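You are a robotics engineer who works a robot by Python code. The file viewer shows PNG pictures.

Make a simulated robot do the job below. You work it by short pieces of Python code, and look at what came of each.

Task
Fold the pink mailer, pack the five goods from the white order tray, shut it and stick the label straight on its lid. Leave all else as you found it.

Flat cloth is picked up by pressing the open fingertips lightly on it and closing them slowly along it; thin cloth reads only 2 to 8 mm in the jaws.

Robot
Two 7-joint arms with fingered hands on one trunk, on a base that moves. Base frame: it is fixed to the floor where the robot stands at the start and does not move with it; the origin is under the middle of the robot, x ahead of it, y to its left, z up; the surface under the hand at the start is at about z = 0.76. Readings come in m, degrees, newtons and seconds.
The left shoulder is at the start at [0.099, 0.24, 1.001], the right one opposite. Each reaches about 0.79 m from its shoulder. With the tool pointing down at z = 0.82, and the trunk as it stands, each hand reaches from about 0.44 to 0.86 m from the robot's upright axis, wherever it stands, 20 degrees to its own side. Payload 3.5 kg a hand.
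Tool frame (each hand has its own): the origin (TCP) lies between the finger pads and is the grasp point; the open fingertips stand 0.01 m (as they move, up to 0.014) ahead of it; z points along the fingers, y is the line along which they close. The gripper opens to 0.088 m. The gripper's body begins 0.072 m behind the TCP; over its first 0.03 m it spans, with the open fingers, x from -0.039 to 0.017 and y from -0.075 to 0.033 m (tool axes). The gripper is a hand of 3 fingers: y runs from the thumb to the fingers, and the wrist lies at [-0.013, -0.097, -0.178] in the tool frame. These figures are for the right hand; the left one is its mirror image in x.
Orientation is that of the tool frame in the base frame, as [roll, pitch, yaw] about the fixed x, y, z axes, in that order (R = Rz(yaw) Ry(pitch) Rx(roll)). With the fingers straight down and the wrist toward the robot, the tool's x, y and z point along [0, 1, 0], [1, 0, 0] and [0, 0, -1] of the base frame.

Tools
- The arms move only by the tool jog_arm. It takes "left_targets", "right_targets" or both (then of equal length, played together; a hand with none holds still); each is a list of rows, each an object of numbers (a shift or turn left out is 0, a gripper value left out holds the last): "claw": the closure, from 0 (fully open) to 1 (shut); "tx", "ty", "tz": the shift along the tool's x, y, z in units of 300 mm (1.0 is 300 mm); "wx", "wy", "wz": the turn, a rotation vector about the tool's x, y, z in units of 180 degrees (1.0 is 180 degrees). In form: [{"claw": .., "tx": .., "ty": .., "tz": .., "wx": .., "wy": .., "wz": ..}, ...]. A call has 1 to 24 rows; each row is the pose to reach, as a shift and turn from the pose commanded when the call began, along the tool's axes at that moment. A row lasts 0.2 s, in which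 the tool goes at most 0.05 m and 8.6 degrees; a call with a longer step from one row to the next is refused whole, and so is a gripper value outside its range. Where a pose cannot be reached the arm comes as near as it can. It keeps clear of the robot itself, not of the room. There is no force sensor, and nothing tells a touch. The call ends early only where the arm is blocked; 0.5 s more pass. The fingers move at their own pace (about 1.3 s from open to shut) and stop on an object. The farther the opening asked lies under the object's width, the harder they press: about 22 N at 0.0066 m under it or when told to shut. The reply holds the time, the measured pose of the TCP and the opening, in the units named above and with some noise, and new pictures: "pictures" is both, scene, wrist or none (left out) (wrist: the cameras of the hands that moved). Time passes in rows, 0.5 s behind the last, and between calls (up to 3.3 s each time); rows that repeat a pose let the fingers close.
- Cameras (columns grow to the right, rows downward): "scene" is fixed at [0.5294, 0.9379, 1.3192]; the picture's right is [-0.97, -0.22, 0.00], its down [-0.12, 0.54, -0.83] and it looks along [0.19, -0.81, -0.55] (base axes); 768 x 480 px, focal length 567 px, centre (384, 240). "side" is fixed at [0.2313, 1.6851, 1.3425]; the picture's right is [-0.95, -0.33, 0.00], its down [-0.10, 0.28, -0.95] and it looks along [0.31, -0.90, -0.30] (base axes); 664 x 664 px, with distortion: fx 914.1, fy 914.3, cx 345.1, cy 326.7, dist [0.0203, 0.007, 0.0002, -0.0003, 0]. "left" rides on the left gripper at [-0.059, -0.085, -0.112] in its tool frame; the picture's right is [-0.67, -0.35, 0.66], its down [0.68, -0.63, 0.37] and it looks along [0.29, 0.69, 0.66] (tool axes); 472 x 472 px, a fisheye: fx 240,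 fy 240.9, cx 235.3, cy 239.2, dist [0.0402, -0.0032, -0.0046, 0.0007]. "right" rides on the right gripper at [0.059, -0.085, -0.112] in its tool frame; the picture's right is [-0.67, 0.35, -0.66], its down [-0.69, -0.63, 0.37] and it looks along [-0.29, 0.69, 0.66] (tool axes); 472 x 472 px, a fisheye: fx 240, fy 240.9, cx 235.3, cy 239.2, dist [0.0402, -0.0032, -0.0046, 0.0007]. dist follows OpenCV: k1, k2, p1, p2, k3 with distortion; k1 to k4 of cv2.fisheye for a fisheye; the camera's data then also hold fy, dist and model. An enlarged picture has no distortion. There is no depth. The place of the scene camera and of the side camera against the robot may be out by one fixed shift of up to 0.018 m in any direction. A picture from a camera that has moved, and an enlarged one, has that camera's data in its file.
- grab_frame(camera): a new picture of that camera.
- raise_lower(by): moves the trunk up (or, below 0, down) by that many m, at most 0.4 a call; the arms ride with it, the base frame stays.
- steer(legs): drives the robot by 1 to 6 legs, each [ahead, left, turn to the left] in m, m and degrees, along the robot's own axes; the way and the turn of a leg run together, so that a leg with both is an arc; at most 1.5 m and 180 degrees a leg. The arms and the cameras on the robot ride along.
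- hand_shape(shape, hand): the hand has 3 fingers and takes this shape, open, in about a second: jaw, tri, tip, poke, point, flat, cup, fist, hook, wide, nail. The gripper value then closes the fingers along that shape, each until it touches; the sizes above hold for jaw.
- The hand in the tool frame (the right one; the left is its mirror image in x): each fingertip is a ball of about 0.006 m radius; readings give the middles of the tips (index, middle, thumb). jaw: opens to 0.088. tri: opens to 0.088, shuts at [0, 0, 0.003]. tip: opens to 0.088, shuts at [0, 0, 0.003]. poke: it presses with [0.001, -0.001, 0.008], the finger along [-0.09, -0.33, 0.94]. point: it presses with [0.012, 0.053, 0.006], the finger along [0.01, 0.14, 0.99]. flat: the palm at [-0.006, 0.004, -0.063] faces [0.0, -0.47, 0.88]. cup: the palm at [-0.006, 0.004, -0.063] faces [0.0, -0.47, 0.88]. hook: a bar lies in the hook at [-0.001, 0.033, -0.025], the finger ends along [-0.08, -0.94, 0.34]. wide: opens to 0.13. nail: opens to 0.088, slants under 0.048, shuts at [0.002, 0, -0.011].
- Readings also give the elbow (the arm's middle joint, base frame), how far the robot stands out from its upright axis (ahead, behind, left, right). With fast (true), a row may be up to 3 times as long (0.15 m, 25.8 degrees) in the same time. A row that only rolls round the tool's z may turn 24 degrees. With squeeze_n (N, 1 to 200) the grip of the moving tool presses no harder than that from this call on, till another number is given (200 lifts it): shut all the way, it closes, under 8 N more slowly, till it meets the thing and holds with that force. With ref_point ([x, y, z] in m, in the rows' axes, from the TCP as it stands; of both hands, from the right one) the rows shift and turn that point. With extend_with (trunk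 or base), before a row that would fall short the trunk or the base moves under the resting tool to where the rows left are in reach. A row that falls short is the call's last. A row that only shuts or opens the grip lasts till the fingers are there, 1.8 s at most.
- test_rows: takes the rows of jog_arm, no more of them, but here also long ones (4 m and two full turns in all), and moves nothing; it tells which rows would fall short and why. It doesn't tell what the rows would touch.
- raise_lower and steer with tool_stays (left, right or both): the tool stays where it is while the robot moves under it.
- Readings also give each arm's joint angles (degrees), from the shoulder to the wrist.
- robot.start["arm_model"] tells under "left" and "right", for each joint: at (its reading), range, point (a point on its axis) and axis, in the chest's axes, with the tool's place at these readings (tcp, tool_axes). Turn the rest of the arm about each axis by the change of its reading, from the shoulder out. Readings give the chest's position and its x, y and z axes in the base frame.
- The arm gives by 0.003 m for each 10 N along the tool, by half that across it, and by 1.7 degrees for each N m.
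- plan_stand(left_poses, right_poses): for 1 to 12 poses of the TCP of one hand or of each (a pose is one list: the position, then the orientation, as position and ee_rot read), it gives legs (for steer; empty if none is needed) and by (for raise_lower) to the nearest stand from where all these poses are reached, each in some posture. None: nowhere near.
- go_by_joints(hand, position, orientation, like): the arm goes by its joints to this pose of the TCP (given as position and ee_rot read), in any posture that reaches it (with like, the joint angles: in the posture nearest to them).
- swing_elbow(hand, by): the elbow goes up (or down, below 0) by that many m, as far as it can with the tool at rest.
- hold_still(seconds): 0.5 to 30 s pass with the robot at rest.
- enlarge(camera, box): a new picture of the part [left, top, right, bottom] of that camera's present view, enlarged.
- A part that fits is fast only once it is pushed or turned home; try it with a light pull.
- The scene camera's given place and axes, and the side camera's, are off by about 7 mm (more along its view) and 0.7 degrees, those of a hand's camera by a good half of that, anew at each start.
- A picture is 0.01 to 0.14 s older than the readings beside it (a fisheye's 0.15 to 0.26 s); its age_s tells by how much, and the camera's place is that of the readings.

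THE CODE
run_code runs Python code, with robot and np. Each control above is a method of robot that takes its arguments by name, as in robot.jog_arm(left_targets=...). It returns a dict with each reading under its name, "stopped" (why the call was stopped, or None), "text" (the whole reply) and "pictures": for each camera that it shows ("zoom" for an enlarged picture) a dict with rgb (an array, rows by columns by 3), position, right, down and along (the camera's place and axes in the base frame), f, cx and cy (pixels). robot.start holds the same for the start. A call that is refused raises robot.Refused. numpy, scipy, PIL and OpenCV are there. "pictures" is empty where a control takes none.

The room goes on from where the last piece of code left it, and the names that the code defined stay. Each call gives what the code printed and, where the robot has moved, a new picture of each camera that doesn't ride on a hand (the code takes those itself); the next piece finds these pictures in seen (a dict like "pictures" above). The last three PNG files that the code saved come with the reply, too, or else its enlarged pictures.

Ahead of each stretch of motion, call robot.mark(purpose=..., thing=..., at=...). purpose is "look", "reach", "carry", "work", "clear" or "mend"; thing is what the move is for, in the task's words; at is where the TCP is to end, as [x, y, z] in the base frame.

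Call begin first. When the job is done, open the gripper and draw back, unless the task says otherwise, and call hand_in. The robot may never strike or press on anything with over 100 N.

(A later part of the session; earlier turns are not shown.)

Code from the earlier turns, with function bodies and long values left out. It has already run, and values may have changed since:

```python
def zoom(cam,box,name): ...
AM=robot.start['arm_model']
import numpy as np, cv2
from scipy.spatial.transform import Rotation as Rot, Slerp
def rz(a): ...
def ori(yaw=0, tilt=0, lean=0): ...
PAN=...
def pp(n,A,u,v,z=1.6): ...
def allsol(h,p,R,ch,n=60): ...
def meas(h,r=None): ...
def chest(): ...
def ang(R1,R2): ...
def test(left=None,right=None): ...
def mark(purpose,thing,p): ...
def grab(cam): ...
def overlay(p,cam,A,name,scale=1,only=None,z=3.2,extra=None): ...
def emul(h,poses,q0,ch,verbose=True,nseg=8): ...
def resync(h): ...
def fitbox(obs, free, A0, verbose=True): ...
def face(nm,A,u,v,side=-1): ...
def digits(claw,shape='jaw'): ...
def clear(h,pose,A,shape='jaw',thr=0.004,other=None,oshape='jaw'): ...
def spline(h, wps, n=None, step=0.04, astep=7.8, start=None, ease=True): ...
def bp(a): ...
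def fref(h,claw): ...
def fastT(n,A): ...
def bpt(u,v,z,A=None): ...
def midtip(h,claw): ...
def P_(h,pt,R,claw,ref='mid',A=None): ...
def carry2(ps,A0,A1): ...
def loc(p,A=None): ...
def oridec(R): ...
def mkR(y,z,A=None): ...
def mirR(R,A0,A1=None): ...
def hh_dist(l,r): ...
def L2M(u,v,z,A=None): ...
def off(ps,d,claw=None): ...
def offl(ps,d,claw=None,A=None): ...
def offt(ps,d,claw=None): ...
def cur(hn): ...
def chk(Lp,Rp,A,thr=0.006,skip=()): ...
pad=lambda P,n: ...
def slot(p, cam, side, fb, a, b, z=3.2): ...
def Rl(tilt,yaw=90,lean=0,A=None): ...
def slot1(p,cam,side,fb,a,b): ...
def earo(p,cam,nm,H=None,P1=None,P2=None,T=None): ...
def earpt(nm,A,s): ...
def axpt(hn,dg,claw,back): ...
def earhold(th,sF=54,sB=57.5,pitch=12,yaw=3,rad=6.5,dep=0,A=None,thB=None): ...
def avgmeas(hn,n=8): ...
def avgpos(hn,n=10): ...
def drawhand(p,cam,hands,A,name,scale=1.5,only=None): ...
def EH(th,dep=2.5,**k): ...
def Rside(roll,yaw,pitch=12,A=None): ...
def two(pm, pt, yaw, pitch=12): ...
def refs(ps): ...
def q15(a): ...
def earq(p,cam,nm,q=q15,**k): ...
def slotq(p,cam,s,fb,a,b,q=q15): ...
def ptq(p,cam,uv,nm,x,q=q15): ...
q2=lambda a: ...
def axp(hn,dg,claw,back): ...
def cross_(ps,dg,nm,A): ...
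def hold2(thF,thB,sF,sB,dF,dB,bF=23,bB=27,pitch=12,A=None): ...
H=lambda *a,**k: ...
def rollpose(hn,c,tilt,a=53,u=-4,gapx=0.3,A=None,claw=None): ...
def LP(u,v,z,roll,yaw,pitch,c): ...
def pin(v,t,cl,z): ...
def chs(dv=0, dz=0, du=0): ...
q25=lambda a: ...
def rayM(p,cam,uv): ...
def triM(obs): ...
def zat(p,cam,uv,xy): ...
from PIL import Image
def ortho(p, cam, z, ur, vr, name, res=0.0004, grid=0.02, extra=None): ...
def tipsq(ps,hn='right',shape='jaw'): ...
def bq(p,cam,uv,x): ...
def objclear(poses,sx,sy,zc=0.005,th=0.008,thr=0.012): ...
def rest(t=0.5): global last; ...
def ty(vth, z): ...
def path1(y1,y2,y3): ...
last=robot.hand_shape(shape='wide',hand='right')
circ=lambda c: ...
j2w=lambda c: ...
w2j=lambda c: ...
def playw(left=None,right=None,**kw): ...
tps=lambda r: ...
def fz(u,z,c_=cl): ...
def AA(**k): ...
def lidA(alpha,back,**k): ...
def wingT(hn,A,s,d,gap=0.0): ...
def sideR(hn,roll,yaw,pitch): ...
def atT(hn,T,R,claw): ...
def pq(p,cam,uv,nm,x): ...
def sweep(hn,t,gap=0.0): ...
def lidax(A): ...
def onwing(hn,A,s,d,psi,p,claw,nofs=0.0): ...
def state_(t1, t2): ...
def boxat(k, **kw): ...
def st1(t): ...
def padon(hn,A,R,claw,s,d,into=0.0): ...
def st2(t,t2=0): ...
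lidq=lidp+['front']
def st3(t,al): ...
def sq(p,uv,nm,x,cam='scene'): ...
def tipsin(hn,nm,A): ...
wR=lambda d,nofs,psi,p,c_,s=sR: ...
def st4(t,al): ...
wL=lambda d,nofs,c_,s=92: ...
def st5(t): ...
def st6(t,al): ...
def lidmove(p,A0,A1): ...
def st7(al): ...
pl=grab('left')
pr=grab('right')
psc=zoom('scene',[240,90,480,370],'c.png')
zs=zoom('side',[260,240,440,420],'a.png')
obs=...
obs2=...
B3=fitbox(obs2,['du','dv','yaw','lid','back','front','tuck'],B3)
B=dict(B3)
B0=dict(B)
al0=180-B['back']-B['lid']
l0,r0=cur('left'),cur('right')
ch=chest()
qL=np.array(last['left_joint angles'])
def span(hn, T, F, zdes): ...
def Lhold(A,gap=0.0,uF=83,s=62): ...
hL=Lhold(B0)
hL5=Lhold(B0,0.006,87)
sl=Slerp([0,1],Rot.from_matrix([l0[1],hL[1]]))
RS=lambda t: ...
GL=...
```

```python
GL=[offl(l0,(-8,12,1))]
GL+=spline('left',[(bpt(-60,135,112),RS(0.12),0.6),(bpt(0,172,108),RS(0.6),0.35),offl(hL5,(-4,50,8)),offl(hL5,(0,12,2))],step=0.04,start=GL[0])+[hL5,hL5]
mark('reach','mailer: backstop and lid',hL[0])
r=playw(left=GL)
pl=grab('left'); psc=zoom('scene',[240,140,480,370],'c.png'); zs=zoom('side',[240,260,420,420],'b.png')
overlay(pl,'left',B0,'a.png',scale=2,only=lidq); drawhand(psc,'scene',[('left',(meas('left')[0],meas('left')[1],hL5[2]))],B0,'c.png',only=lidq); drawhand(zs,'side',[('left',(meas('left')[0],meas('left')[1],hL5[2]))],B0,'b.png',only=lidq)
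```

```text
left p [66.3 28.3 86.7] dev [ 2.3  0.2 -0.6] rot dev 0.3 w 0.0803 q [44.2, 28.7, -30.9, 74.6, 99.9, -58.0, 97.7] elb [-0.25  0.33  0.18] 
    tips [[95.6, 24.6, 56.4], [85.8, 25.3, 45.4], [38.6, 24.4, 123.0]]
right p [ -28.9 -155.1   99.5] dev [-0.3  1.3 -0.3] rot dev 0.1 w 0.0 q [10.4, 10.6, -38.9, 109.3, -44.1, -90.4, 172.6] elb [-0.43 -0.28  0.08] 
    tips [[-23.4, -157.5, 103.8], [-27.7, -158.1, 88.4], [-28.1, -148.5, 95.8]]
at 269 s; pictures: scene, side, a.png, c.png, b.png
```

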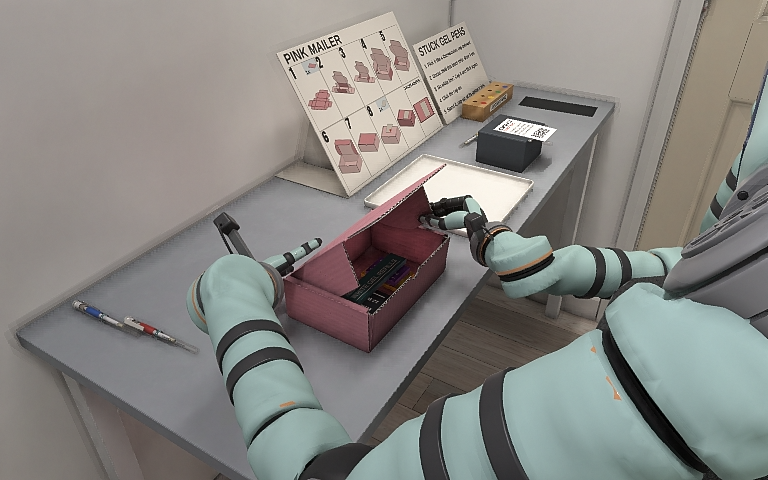

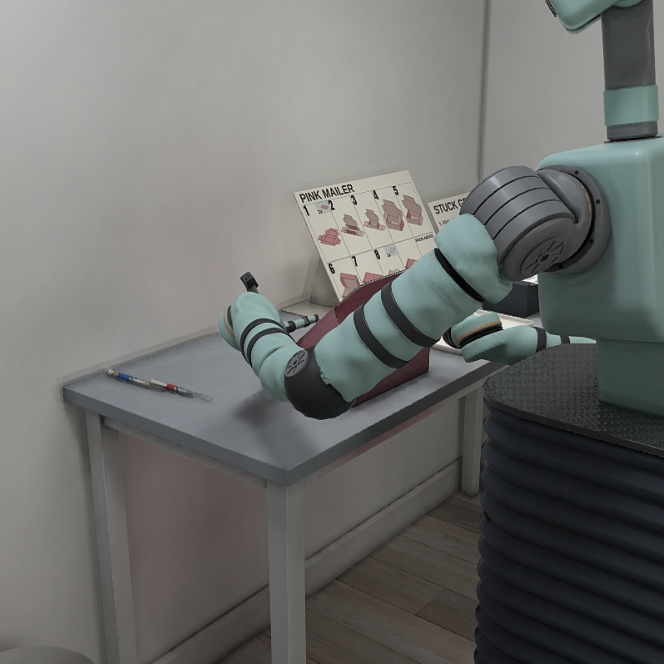

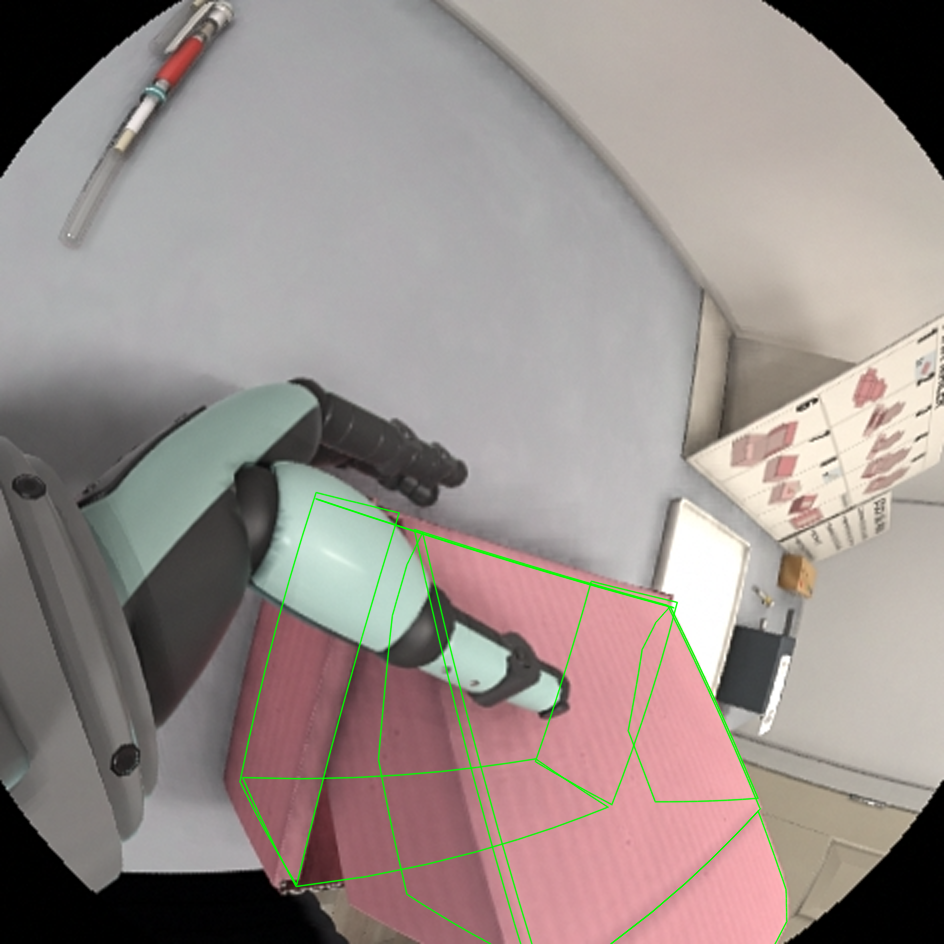

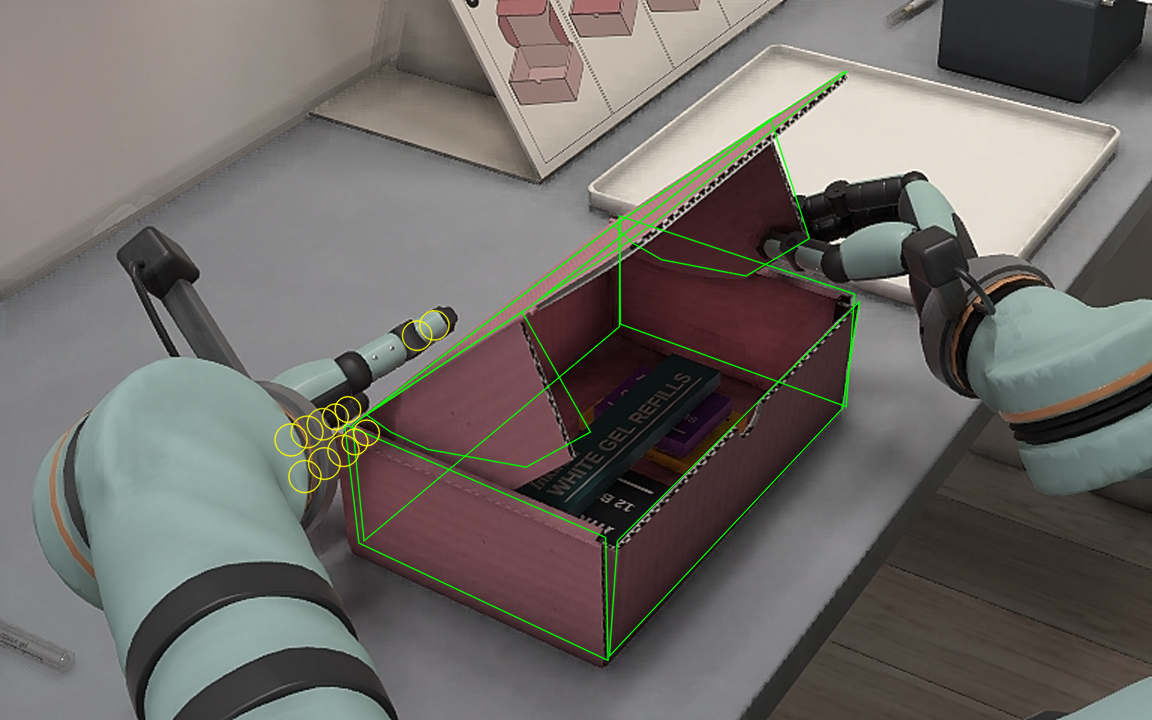

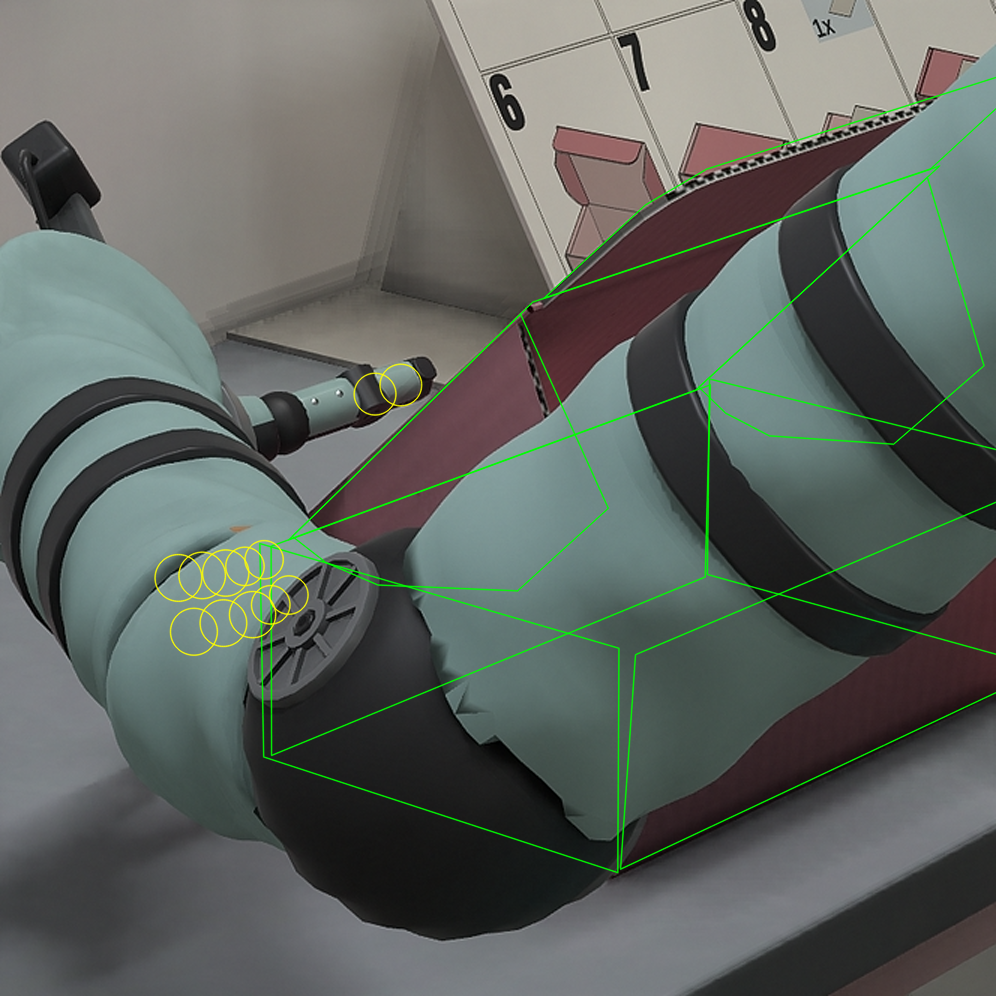

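```python
import inspect
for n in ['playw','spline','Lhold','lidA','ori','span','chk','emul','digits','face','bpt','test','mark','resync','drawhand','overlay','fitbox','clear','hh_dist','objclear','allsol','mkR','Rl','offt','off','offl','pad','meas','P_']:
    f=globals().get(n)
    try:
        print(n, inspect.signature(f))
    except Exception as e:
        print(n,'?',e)
print(B)
print(cur)
p=grab('scene'); 
from PIL import Image
Image.fromarray(p['rgb']).resize((1536,960),Image.LANCZOS).save('s.png')
p2=grab('side'); Image.fromarray(p2['rgb']).resize((1000,1000),Image.LANCZOS).save('sd.png')
p3=grab('right'); Image.fromarray(p3['rgb']).resize((944,944),Image.LANCZOS).save('r.png')
```

```text
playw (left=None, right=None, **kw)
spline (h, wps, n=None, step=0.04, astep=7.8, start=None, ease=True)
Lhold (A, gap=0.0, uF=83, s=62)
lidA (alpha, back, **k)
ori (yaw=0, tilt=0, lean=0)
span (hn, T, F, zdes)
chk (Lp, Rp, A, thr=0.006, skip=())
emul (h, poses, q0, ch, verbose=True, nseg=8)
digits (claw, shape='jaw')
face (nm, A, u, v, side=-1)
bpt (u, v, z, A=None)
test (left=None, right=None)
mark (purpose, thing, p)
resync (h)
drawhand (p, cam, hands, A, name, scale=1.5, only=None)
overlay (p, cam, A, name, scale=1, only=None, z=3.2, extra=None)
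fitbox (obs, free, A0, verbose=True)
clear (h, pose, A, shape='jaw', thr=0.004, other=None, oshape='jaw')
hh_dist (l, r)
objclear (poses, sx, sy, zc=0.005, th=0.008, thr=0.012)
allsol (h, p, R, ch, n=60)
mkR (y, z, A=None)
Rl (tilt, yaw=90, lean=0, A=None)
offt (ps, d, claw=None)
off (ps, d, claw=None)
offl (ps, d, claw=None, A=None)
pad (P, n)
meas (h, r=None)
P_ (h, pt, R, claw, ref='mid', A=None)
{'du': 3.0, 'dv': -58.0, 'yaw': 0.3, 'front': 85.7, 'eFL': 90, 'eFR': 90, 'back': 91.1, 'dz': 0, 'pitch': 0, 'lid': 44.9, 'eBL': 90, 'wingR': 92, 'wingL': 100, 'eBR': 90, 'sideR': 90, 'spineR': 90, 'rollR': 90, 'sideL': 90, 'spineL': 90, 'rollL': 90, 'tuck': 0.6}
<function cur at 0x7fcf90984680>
at 269 s; pictures: s.png, sd.png, r.png
```

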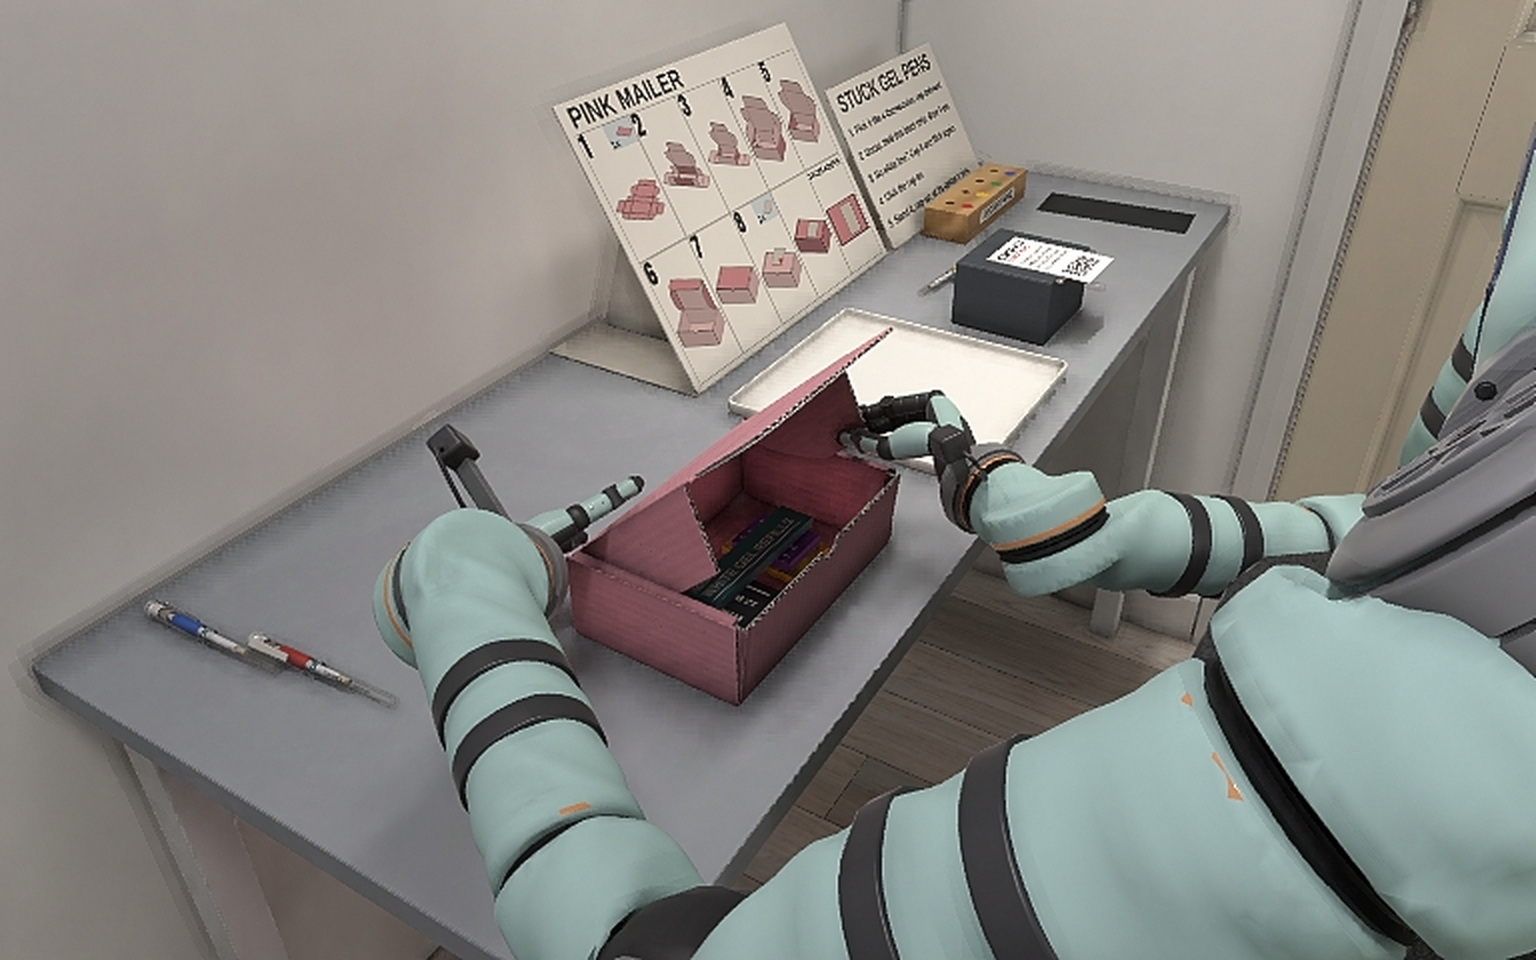

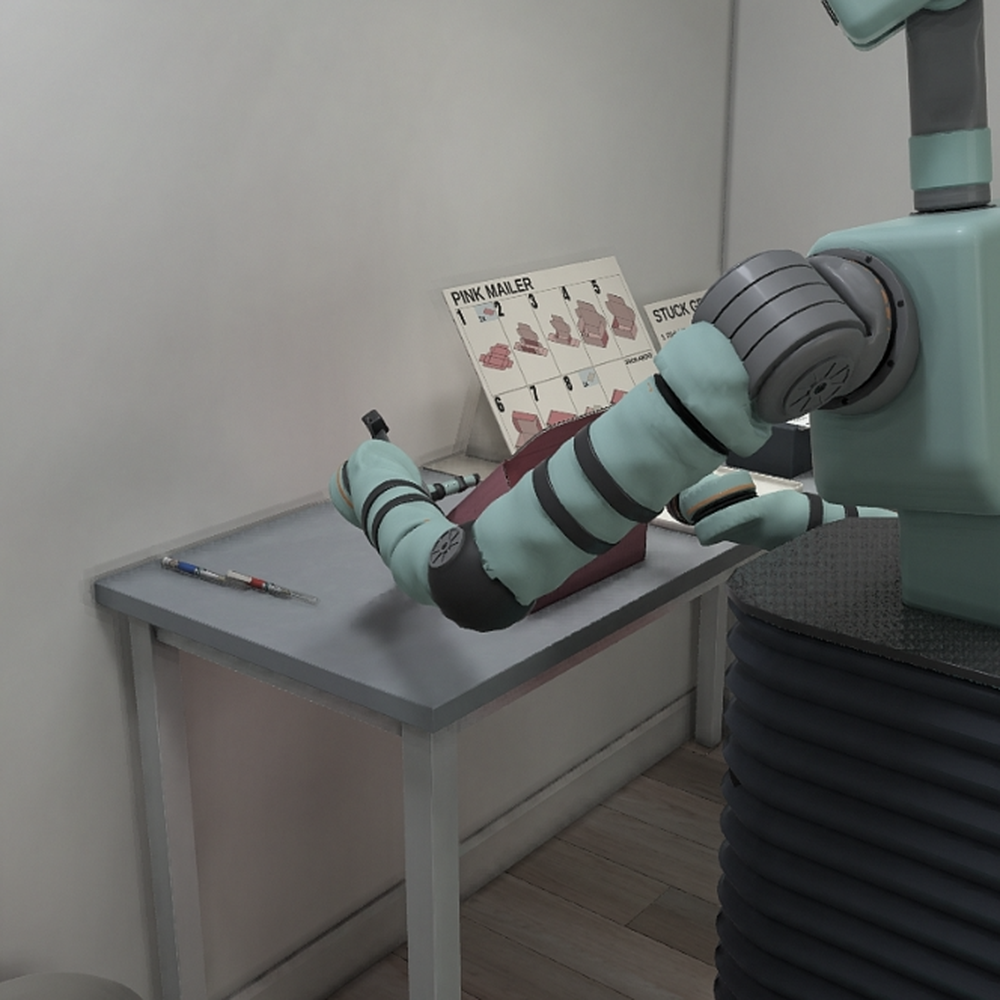

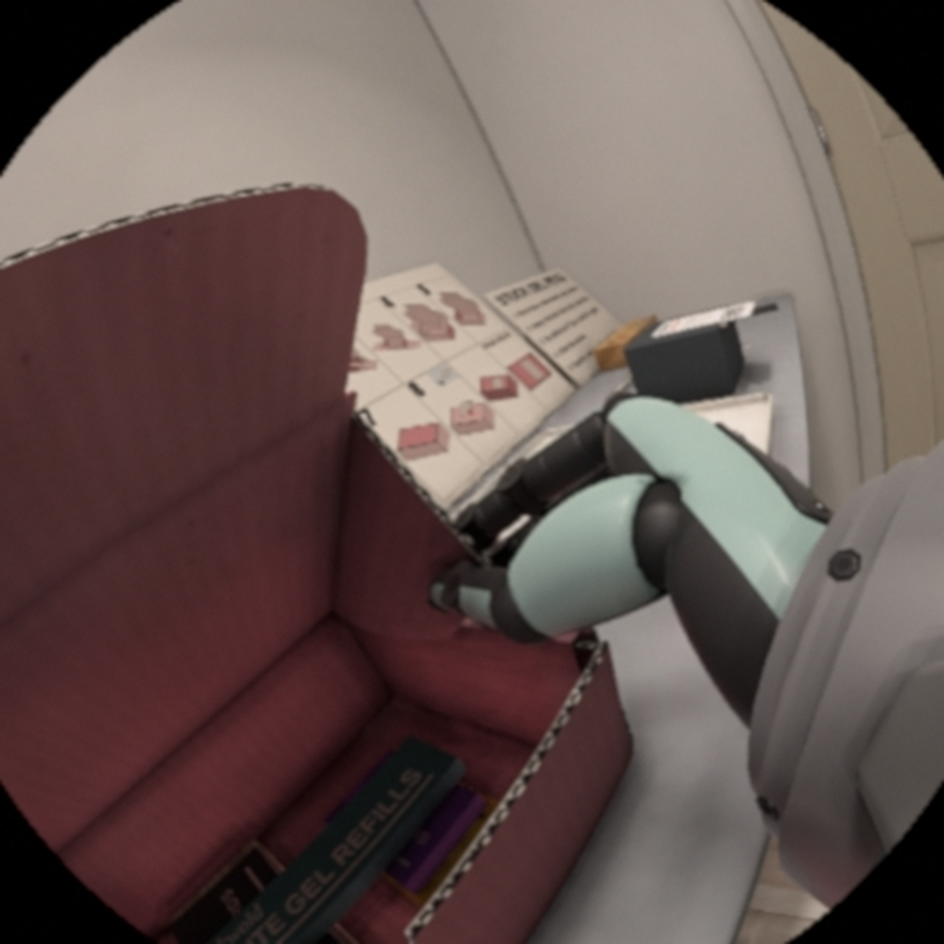

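```python
np.set_printoptions(precision=3,suppress=True,linewidth=160)
print(cur('left')); print(cur('right'))
print(meas('left')); print(meas('right'))
print('ori(0,0)',ori(0,0)); print('ori(0,45)',ori(0,45)); print('ori(0,90)',ori(0,90)); print('ori(20,90)',ori(20,90)); print('ori(0,0,20)',ori(0,0,20))
for c in [0,0.2,0.4,0.5,0.6,0.8,0.9,1]:
    print(c,digits(c))
print(last.keys())
print({k:v for k,v in last.items() if k not in('pictures','text')})
print(PAN.keys())
print(PAN['tuck'],PAN['lid'],PAN['front'])
```

```text
(array([0.064, 0.028, 0.087]), array([[-0.795,  0.605, -0.048],
       [ 0.073,  0.017, -0.997],
       [-0.603, -0.796, -0.057]]), 0.10025445763708916)
(array([-0.029, -0.156,  0.1  ]), array([[ 0.238,  0.179,  0.955],
       [ 0.23 , -0.965,  0.124],
       [ 0.944,  0.191, -0.271]]), 1.0)
(array([0.066, 0.028, 0.087]), array([[-0.797,  0.602, -0.049],
       [ 0.073,  0.016, -0.997],
       [-0.599, -0.799, -0.057]]))
(array([-0.029, -0.155,  0.1  ]), array([[ 0.238,  0.177,  0.955],
       [ 0.23 , -0.966,  0.122],
       [ 0.944,  0.191, -0.27 ]]))
ori(0,0) [[ 0.  1.  0.]
 [ 1.  0.  0.]
 [ 0.  0. -1.]]
ori(0,45) [[ 0.     0.707  0.707]
 [ 1.     0.     0.   ]
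 [ 0.     0.707 -0.707]]
ori(0,90) [[ 0.  0.  1.]
 [ 1.  0.  0.]
 [ 0.  1. -0.]]
ori(20,90) [[-0.342  0.     0.94 ]
 [ 0.94   0.     0.342]
 [ 0.     1.    -0.   ]]
ori(0,0,20) [[ 0.     1.     0.   ]
 [ 0.94   0.     0.342]
 [ 0.342  0.    -0.94 ]]
0 {'ix': array([[  9.,  25., -64.],
       [  7.,  48., -33.],
       [  6.,  52., -12.],
       [  5.,  49.,   2.]]), 'mid': array([[-11. ,  28. , -69. ],
       [-10. ,  53. , -36. ],
       [ -9.5,  54.5, -10.4],
       [ -9. ,  50. ,   3. ]]), 'th': array([[  2., -25., -78.],
       [  3., -35., -44.],
       [  1., -44., -17.],
       [  0., -50.,   1.]])}
0.2 {'ix': array([[  9.   ,  25.   , -64.   ],
       [  7.   ,  43.477, -31.48 ],
       [  6.   ,  44.856, -10.812],
       [  5.   ,  40.325,   2.3  ]]), 'mid': array([[-11.   ,  28.   , -69.   ],
       [-10.   ,  48.512, -34.336],
       [ -9.5  ,  47.129,  -9.425],
       [ -9.   ,  41.296,   3.029]]), 'th': array([[  2.   , -25.   , -78.   ],
       [  3.   , -31.332, -43.911],
       [  1.   , -37.391, -16.734],
       [  0.   , -41.43 ,   1.383]])}
0.4 {'ix': array([[  9.   ,  25.   , -64.   ],
       [  7.   ,  38.954, -29.961],
       [  6.   ,  37.711,  -9.624],
       [  5.   ,  31.649,   2.601]]), 'mid': array([[-11.   ,  28.   , -69.   ],
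       [-10.   ,  44.024, -32.672],
       [ -9.5  ,  39.757,  -8.45 ],
       [ -9.   ,  32.592,   3.058]]), 'th': array([[  2.   , -25.   , -78.   ],
       [  3.   , -27.664, -43.822],
       [  1.   , -30.782, -16.469],
       [  0.   , -32.86 ,   1.766]])}
0.5 {'ix': array([[  9.   ,  25.   , -64.   ],
       [  7.   ,  36.693, -29.201],
       [  6.   ,  34.139,  -9.03 ],
       [  5.   ,  27.311,   2.751]]), 'mid': array([[-11.   ,  28.   , -69.   ],
       [-10.   ,  41.781, -31.839],
       [ -9.5  ,  36.072,  -7.963],
       [ -9.   ,  28.24 ,   3.072]]), 'th': array([[  2.   , -25.   , -78.   ],
       [  3.   , -25.83 , -43.778],
       [  1.   , -27.477, -16.336],
       [  0.   , -28.575,   1.958]])}
0.6 {'ix': array([[  9.   ,  25.   , -64.   ],
       [  7.   ,  34.432, -28.441],
       [  6.   ,  30.567,  -8.437],
       [  5.   ,  22.974,   2.901]]), 'mid': array([[-11.   ,  28.   , -69.   ],
       [-10.   ,  39.537, -31.007],
       [ -9.5  ,  32.386,  -7.476],
       [ -9.   ,  23.888,   3.087]]), 'th': array([[  2.   , -25.   , -78.   ],
       [  3.   , -23.996, -43.733],
       [  1.   , -24.173, -16.203],
       [  0.   , -24.29 ,   2.15 ]])}
0.8 {'ix': array([[  9.   ,  25.   , -64.   ],
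       [  7.   ,  29.909, -26.921],
       [  6.   ,  23.423,  -7.249],
       [  5.   ,  14.298,   3.202]]), 'mid': array([[-11.   ,  28.   , -69.   ],
       [-10.   ,  35.049, -29.343],
       [ -9.5  ,  25.015,  -6.501],
       [ -9.   ,  15.184,   3.116]]), 'th': array([[  2.   , -25.   , -78.   ],
       [  3.   , -20.328, -43.644],
       [  1.   , -17.564, -15.938],
       [  0.   , -15.721,   2.533]])}
0.9 {'ix': array([[  9.   ,  25.   , -64.   ],
       [  7.   ,  27.647, -26.161],
       [  6.   ,  19.851,  -6.655],
       [  5.   ,   9.96 ,   3.352]]), 'mid': array([[-11.   ,  28.   , -69.   ],
       [-10.   ,  32.805, -28.511],
       [ -9.5  ,  21.329,  -6.013],
       [ -9.   ,  10.832,   3.13 ]]), 'th': array([[  2.   , -25.   , -78.   ],
       [  3.   , -18.494, -43.6  ],
       [  1.   , -14.259, -15.805],
       [  0.   , -11.436,   2.724]])}
1 {'ix': array([[  9.   ,  25.   , -64.   ],
       [  7.   ,  25.386, -25.401],
       [  6.   ,  16.279,  -6.061],
       [  5.   ,   5.623,   3.502]]), 'mid': array([[-11.   ,  28.   , -69.   ],
       [-10.   ,  30.561, -27.679],
       [ -9.5  ,  17.644,  -5.526],
       [ -9.   ,   6.48 ,   3.145]]), 'th': array([[  2.   , -25.   , -78.   ],
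       [  3.   , -16.66 , -43.555],
       [  1.   , -10.954, -15.672],
       [  0.   ,  -7.151,   2.916]])}
dict_keys(['stopped', 'text', 't', 'left_position', 'left_ee_rot', 'left_gripper_width', 'left_shape', 'left_fingertips', 'left_joint angles', 'left_elbow', 'right_position', 'right_ee_rot', 'right_gripper_width', 'right_shape', 'right_fingertips', 'right_joint angles', 'right_elbow', "left joints allow a turn about the tool's z of", 'trunk travel left (down, up)', 'robot x, y, heading', 'stands out', 'chest position', 'chest axes', 'pictures'])
{'stopped': None, 't': 269.4, 'left_position': [0.7819, 0.3233, 0.8477], 'left_ee_rot': [-94.1, 36.8, 153.9], 'left_gripper_width': 0.0803, 'left_shape': 'jaw', 'left_fingertips': [[-0.0055, 0.0418, 0.004], [0.009, 0.0447, 0.0044], [0.0, -0.0457, 0.0032]], 'left_joint angles': [44.2, 28.7, -30.9, 74.6, 99.9, -58.0, 97.7], 'left_elbow': [0.5909, 0.723, 0.9366], 'right_position': [0.6277, 0.1857, 0.8605], 'right_ee_rot': [144.8, -70.7, 23.2], 'right_gripper_width': 0.0, 'right_shape': 'wide', 'right_fingertips': [[0.0048, 0.0041, 0.0038], [-0.0109, 0.001, 0.0038], [-0.0018, -0.007, 0.0025]], 'right_joint angles': [10.4, 10.6, -38.9, 109.3, -44.1, -90.4, 172.6], 'right_elbow': [0.211, 0.2057, 0.8404], "left joints allow a turn about the tool's z of": [90.0, -60.0], 'trunk travel left (down, up)': [-0.22, 0.234], 'robot x, y, heading': [0.2213, 0.4938, -20.6], 'stands out': [0.622, 0.251, 0.418, 0.34], 'chest position': [0.239, 0.4908, 1.1436], 'chest axes': [[0.9259, -0.3477, -0.1475], [0.3515, 0.9362, -0.0003], [0.1382, -0.0515, 0.9891]]}
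dict_keys(['base', 'front', 'back', 'lid', 'tuck', 'eFL', 'eBL', 'wingL', 'sideL', 'spineL', 'rollL', 'eFR', 'eBR', 'wingR', 'sideR', 'spineR', 'rollR'])
('lid', (275.5, 0), (0, -1), [(275.5, -95), (325, -93), (338, -77), (338, 77), (325, 93), (275.5, 95)]) ('back', (139, 0), (0, -1), [(139, -100), (275.5, -100), (275.5, 100), (139, 100)]) ('base', (-70, 0), (0, 1), [(-70, -108), (-70, 108), (-138.5, 108), (-138.5, -108)])
at 269 s; pictures: none, as the robot has not moved
```

```python
print(PAN['wingR'])
resync('left'); resync('right')
def TK(alpha,tau,back=None,A=None):
    A=dict(A or B); 
    if back is not None: A['back']=back
    A['lid']=180-A['back']-alpha; A['tuck']=tau; return A
def tuckR(tilt,yaw,A):
    # yawed about the hand's own y at the start, then turned about the box's v axis
    R0=ori(0,46); Ry_=Rot.from_rotvec(R0[:,1]*np.radians(yaw)).as_matrix()
    return rz(A['yaw'])@Rot.from_rotvec([0,-np.radians(tilt-46),0]).as_matrix()@Ry_@R0
def pinchT(A,r,v,tilt,yaw,claw=1.0):
    R=tuckR(tilt,yaw,A); P=pp('tuck',A,275.5+r,v,1.6)
    return (P-R@np.array([0,-0.0005,0.003]),R,claw)
print(tuckR(90,0,B),tuckR(90,20,B),tuckR(46,20,B))
ch=chest()
for yaw in (0,20,35):
  for v in (60,):
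    for tau,tilt in ((0,46),(20,82),(45,90),(75,95)):
        A=TK(44,tau); ps=pinchT(A,46,v,tilt,yaw)
        s=allsol('right',ps[0],ps[1],ch,n=25)
        print(yaw,v,tau,tilt,np.round(loc(ps[0],A)),'wrist',np.round(ps[0]+ps[1]@[-0.013,-0.097,-0.178],3),[(round(a),np.round(b).astype(int).tolist()) for a,b,c in s[:2]])
print(AM['right']['range'])
```

```text
('lid', (0, -100), (-1, 0), [(141, -100), (145, -113), (156, -129), (199, -159), (247.5, -159), (269, -100)])
[[-0.005  0.     1.   ]
 [ 1.     0.     0.005]
 [ 0.     1.    -0.   ]] [[-0.347  0.     0.938]
 [ 0.938  0.     0.347]
 [ 0.     1.    -0.   ]] [[-0.251  0.695  0.674]
 [ 0.938  0.004  0.346]
 [ 0.238  0.719 -0.653]]
0 60 0 46 [-64.  60. 200.] wrist [-0.257 -0.012  0.254] [(22, [25, 2, -49, 122, -24, -92, 74]), (14, [139, -1, -133, 122, 81, -114, -150])]
0 60 20 82 [-74.  60. 185.] wrist [-0.261 -0.012  0.114] [(39, [43, 20, -79, 105, -47, -111, 126]), (39, [46, 20, -82, 105, 61, 116, -128])]
0 60 45 90 [-79.  60. 165.] wrist [-0.254 -0.012  0.068] [(32, [19, 9, -57, 95, 41, 79, -98]), (32, [46, 19, -86, 95, -46, -122, 140])]
0 60 75 95 [-72.  60. 142.] wrist [-0.238 -0.012  0.03 ] [(29, [38, 15, -79, 85, -63, -113, 143]), (26, [52, 16, -95, 85, 42, 138, -127])]
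20 60 0 46 [-64.  59. 200.] wrist [-0.246 -0.073  0.243] [(16, [7, -7, -34, 128, -14, -55, 43]), (15, [115, 24, -127, 129, 47, -128, -156])]
20 60 20 82 [-74.  59. 185.] wrist [-0.246 -0.073  0.112] [(34, [12, 14, -47, 110, -100, -44, 125]), (33, [30, 27, -65, 111, 68, 71, -92])]
20 60 45 90 [-78.  59. 165.] wrist [-0.238 -0.073  0.068] [(43, [33, 27, -72, 101, 54, 82, -87]), (23, [51, 30, -92, 102, -54, -108, 149])]
20 60 75 95 [-72.  59. 142.] wrist [-0.222 -0.073  0.031] [(38, [59, 25, -104, 91, 50, 126, -104]), (17, [2, -6, -26, 90, -17, 53, -23])]
35 60 0 46 [-64.  58. 199.] wrist [-0.228 -0.114  0.226] [(15, [111, 31, -131, 129, 122, 117, -54]), (15, [35, 35, -54, 129, -13, -64, 107])]
35 60 20 82 [-74.  58. 185.] wrist [-0.221 -0.114  0.108] [(33, [75, 35, -113, 111, 69, 118, -88]), (29, [25, 31, -57, 111, -91, -50, 143])]
35 60 45 90 [-78.  58. 165.] wrist [-0.213 -0.114  0.068] [(42, [56, 36, -96, 102, 58, 99, -80]), (40, [12, 17, -41, 101, 18, 42, -29])]
35 60 75 95 [-71.  58. 142.] wrist [-0.198 -0.114  0.033] [(52, [36, 30, -72, 92, 41, 77, -60]), (11, [79, 21, -130, 91, -6, -153, -158])]
[[-66.0, 170.0], [-23.0, 147.0], [-147.0, 147.0], [2.0, 144.0], [-164.0, 164.0], [-164.0, 164.0], [-172.0, 172.0]]
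at 269 s; pictures: none, as the robot has not moved
```

```python
c0=cur('right')
A=TK(44,0.6)
for yaw in (15,25):
    pre=offt(pinchT(A,46,62,50,yaw,0.62),[0,0,-40])
    W=[offt(c0,[0,0,-3],0.8),offt(c0,[0,0,-50],0.78),(bpt(-112,-40,170),Slerp([0,1],Rot.from_matrix([c0[1],pre[1]]))(0.55).as_matrix(),0.7),pre,pinchT(A,46,62,50,yaw,0.7)]
    F=[pinchT(TK(44,t),46,62,ti,yaw) for t,ti in ((8,70),(20,82),(45,90),(75,95))]
    G=[(F[-1][0],tuckR(80,yaw,B),0.6),(bpt(-78,62,120),tuckR(62,yaw,B),0.6),(bpt(-82,62,75),tuckR(58,yaw,B),0.6)]
    print(yaw,ang(c0[1],pre[1])); print(test(right=W+F+G))
    q,out=emul('right',W+F+G,last['right_joint angles'],ch)
```

```text
15 75.67937960913584
every row is in reach
right fingertips at the last pose, as now bent (base frame): [[0.641, 0.353, 0.837], [0.637, 0.339, 0.833], [0.634, 0.35, 0.828]]
{'stopped': None, 'text': 'every row is in reach\nright fingertips at the last pose, as now bent (base frame): [[0.641, 0.353, 0.837], [0.637, 0.339, 0.833], [0.634, 0.35, 0.828]]', 'every row is in reach': '', 'right fingertips at the last pose, as now bent (base frame)': [[0.641, 0.353, 0.837], [0.637, 0.339, 0.833], [0.634, 0.35, 0.828]], 'pictures': {}}
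     [-0.032 -0.155  0.1  ] err 0.000 marg 3 [ -1.  -9. -25. 108. -68. -61. 157.] elbow [-0.49 -0.19  0.08]
     [-0.077 -0.161  0.113] err 0.000 marg 14 [-10.  -7. -29. 117. -69. -62. 155.] elbow [-0.53 -0.2   0.09]
     [-0.109 -0.099  0.17 ] err 0.000 marg 12 [ -4.  11. -43. 132. -55. -63. 114.] elbow [-0.51 -0.29  0.08]
     [-0.092 -0.008  0.224] err 0.000 marg 9 [ 17.   8. -47. 135. -22. -76.  70.] elbow [-0.39 -0.27  0.08]
     [-0.062  0.003  0.199] err 0.000 marg 10 [ 22.  11. -47. 127. -24. -72.  77.] elbow [-0.37 -0.28  0.09]
     [-0.067  0.003  0.194] err 0.000 marg 18 [ 20.  17. -54. 118. -61. -59. 100.] elbow [-0.38 -0.31  0.09]
     [-0.072  0.003  0.185] err 0.000 marg 27 [ 22.  20. -59. 109. -81. -64. 121.] elbow [-0.37 -0.32  0.1 ]
     [-0.076  0.003  0.165] err 0.000 marg 36 [ 26.  21. -64. 100. -88. -75. 135.] elbow [-0.35 -0.32  0.1 ]
     [-0.069  0.003  0.142] err 0.000 marg 26 [ 29.  20. -67.  90. -90. -85. 146.] elbow [-0.33 -0.31  0.11]
     [-0.069  0.003  0.142] err 0.000 marg 28 [ 25.  21. -64. 103. -78. -72. 129.] elbow [-0.36 -0.32  0.1 ]
     [-0.075  0.004  0.12 ] err 0.000 marg 32 [ 18.  18. -58. 112. -60. -62. 108.] elbow [-0.39 -0.31  0.09]
     [-0.079  0.004  0.075] err 0.000 marg 33 [ 15.  17. -57. 106. -64. -59. 112.] elbow [-0.41 -0.31  0.08]
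25 75.05145138914467
every row is in reach
right fingertips at the last pose, as now bent (base frame): [[0.64, 0.353, 0.838], [0.639, 0.339, 0.832], [0.634, 0.351, 0.828]]
{'stopped': None, 'text': 'every row is in reach\nright fingertips at the last pose, as now bent (base frame): [[0.64, 0.353, 0.838], [0.639, 0.339, 0.832], [0.634, 0.351, 0.828]]', 'every row is in reach': '', 'right fingertips at the last pose, as now bent (base frame)': [[0.64, 0.353, 0.838], [0.639, 0.339, 0.832], [0.634, 0.351, 0.828]], 'pictures': {}}
     [-0.032 -0.155  0.1  ] err 0.000 marg 3 [ -1.  -9. -25. 108. -68. -61. 157.] elbow [-0.49 -0.19  0.08]
     [-0.077 -0.161  0.113] err 0.000 marg 14 [-10.  -7. -29. 117. -69. -62. 155.] elbow [-0.53 -0.2   0.09]
     [-0.109 -0.099  0.17 ] err 0.000 marg 11 [ -5.  13. -41. 133. -56. -55. 117.] elbow [-0.51 -0.3   0.08]
     [-0.09  -0.015  0.222] err 0.000 marg 7 [ 16.  15. -42. 137. -15. -64.  70.] elbow [-0.4  -0.3   0.09]
     [-0.062  0.002  0.199] err 0.000 marg 9 [ 18.  14. -42. 128. -19. -58.  74.] elbow [-0.38 -0.29  0.09]
     [-0.066  0.002  0.194] err 0.000 marg 17 [ 13.  15. -44. 119. -69. -36.  99.] elbow [-0.42 -0.31  0.08]
     [-0.071  0.002  0.185] err 0.000 marg 26 [ 20.  23. -54. 111. -89. -52. 129.] elbow [-0.37 -0.34  0.1 ]
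     [-0.076  0.002  0.165] err 0.000 marg 28 [ 28.  26. -64. 102. -92. -69. 144.] elbow [-0.34 -0.35  0.12]
     [-0.069  0.002  0.142] err 0.000 marg 18 [ 33.  26. -70.  91. -91. -82. 154.] elbow [-0.32 -0.34  0.12]
     [-0.069  0.002  0.142] err 0.000 marg 20 [ 27.  27. -65. 104. -81. -66. 138.] elbow [-0.34 -0.35  0.12]
     [-0.075  0.004  0.12 ] err 0.000 marg 31 [ 18.  24. -56. 113. -64. -52. 116.] elbow [-0.39 -0.34  0.1 ]
     [-0.079  0.004  0.075] err 0.000 marg 32 [ 14.  21. -54. 107. -70. -47. 120.] elbow [-0.41 -0.33  0.09]
at 269 s; pictures: scene, side
```

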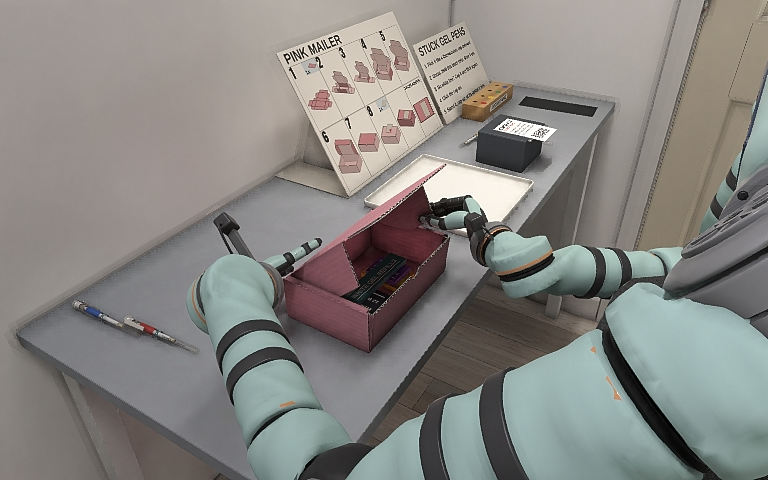

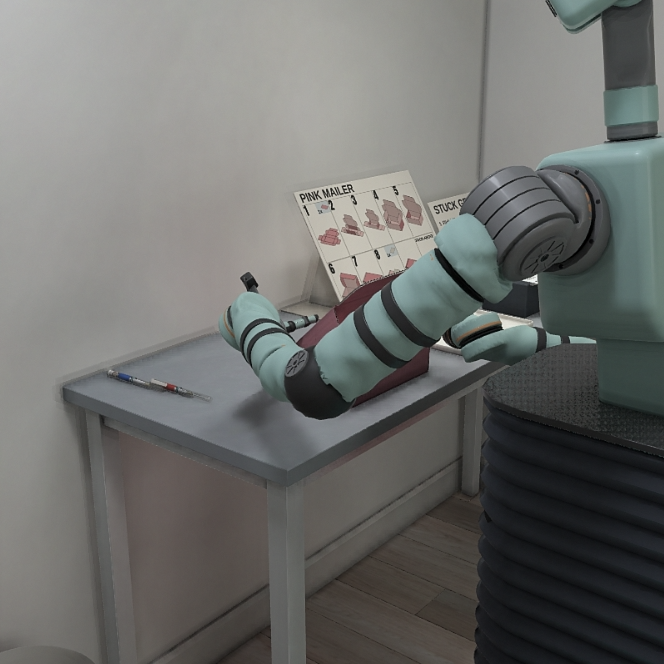

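```python
YW=15
A=TK(43.5,0.6)
hL=Lhold(A)
pre=offt(pinchT(A,46,62,50,YW,0.62),[0,0,-42])
W=[offt(c0,[0,0,-50],0.78),(bpt(-118,-40,168),Slerp([0,1],Rot.from_matrix([c0[1],pre[1]]))(0.55).as_matrix(),0.7),pre]
R1=[offt(c0,[0,0,0],0.8)]
R2=spline('right',W,start=R1[-1])
print(len(R2)); chk([hL],R1+R2,A,thr=0.012)
print(hL, cur('left'))
p=grab('left'); drawhand(p,'left',[('left',cur('left'))],B,'l.png',2,only=['lid','back','tuck'])
```

```text
11
0 L [57 86 85] back:mid_tip 1 lid:th_prox 0 eBL:mid_midl 6 wingL:th_prox 2 sideL:mid_midl 4 rollL:mid_midl 9 | R [-32 -97 100] wingR:ix_tip 3 | 
1 L [57 86 85]  | R [ -75 -103  110]  | 
2 L [57 86 85]  | R [ -90 -101  121]  | 
3 L [57 86 85]  | R [-101  -93  131]  | 
4 L [57 86 85]  | R [-109  -81  141]  | 
5 L [57 86 85]  | R [-115  -66  151]  | 
6 L [57 86 85]  | R [-118  -50  161]  | 
7 L [57 86 85]  | R [-118  -34  172]  | 
8 L [57 86 85]  | R [-116  -16  185]  | 
9 L [57 86 85]  | R [-112    4  197]  | 
10 L [57 86 85]  | R [-106   26  210]  | 
11 L [57 86 85]  | R [-97  50 224]  | 
(array([0.06 , 0.028, 0.085]), array([[-0.771,  0.635, -0.051],
       [ 0.08 ,  0.017, -0.997],
       [-0.632, -0.772, -0.064]]), 0.13927546796887974) (array([0.066, 0.028, 0.087]), array([[-0.795,  0.605, -0.048],
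       [ 0.073,  0.017, -0.997],
       [-0.603, -0.796, -0.057]]), 0.10025445763708916)
at 269 s; pictures: l.png
```

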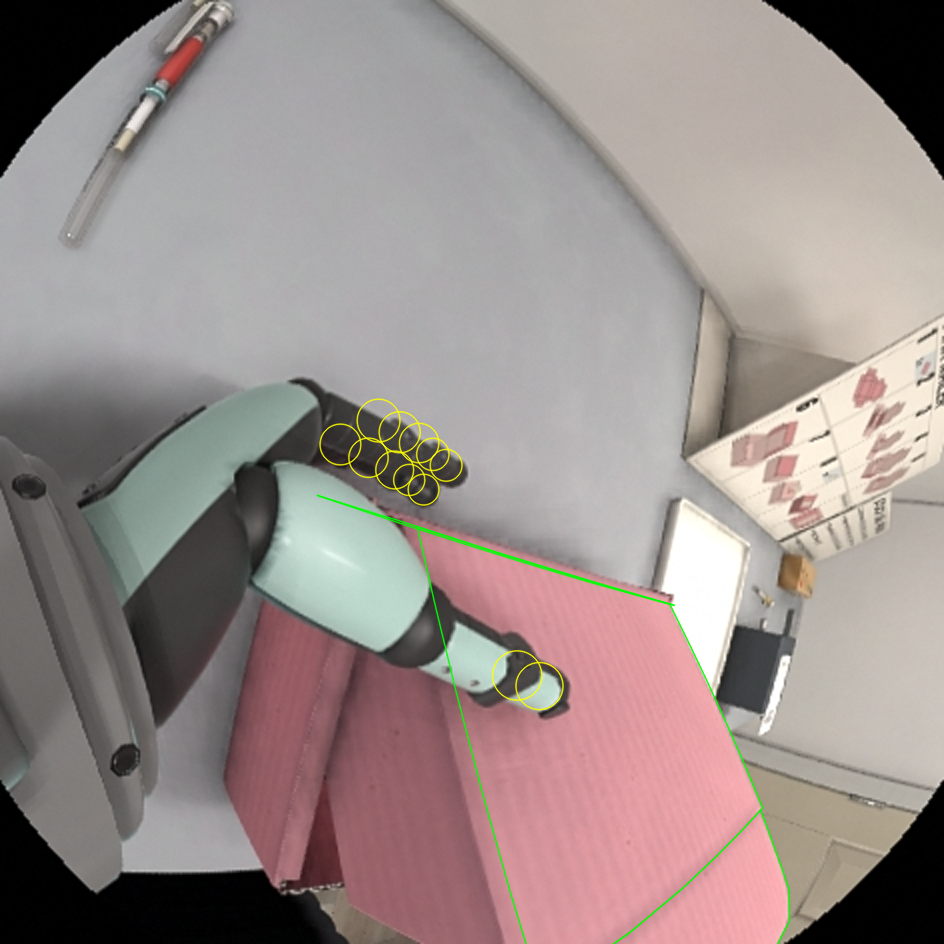

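```python
mark('work','pink mailer lid (hold it down)',hL[0])
r=playw(left=[hL])
print(r['stopped'],last['left_gripper_width'],tipsin('left','lid',A),np.round(loc(meas('left')[0],A),1))
mark('reach','pink mailer tuck flap',pre[0])
R2=spline('right',[offt(c0,[0,0,-22],0.78)]+W,start=R1[-1])
r=playw(right=R1+R2+[R2[-1]])
print(r['stopped'],last['right_gripper_width'],last['right_joint angles'],np.round(loc(meas('right')[0],A),1))
pS=grab('scene'); pR=grab('right'); pL=grab('left')
drawhand(pR,'right',[('right',cur('right'))],A,'r.png',2,only=['lid','tuck','front','wingL','wingR'])
drawhand(pL,'left',[('left',cur('left'))],A,'l.png',2,only=['lid','back','tuck'])
drawhand(pS,'scene',[],A,'s.png',2,only=['lid','tuck','front','wingL','sideL'])
```

```text
left p [58.7 28.9 85.2] dev [-1.   0.7  0.2] rot dev 0.2 w 0.0795 q [42.4, 29.1, -30.7, 77.1, 97.7, -56.2, 96.7] elb [-0.26  0.34  0.17] 
    tips [[87.7, 24.4, 57.1], [79.6, 25.9, 45.6], [31.7, 24.2, 116.7]]
right p [ -28.7 -155.2   99.4] dev [ 0.1 -0.1 -0.1] rot dev 0.1 w 0.0 q [10.4, 10.6, -38.9, 109.3, -44.1, -90.4, 172.6] elb [-0.43 -0.28  0.08] 
    tips [[-23.2, -157.6, 103.7], [-27.5, -158.2, 88.3], [-28.0, -148.5, 95.7]]
None 0.0795 [[-21.2, 81.9, -1.5], [-23.3, 83.5, 12.4], [60.5, 82.1, -6.2]] [56.1 86.6 85.2]
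left p [58.6 29.1 84.9] dev [-1.   0.9 -0.1] rot dev 0.3 w 0.0795 q [42.4, 29.2, -30.8, 77.4, 97.7, -56.2, 97.0] elb [-0.26  0.34  0.17] 
    tips [[89.1, 24.1, 54.4], [79.5, 26.1, 45.3], [29.6, 25.2, 119.7]]
right p [-93.8 -11.1 225.2] dev [ 0.5 -2.9  1. ] rot dev 0.1 w 0.0336 q [30.9, 20.8, -56.4, 137.2, -14.5, -93.9, 91.3] elb [-0.32 -0.32  0.11] 
    tips [[-76.9, -5.3, 241.4], [-76.4, -18.4, 239.6], [-108.0, -10.9, 206.5]]
None 0.0336 [30.9, 20.8, -56.4, 137.2, -14.5, -93.9, 91.3] [-96.5  47.4 225.2]
at 275 s; pictures: scene, side, r.png, l.png, s.png
```

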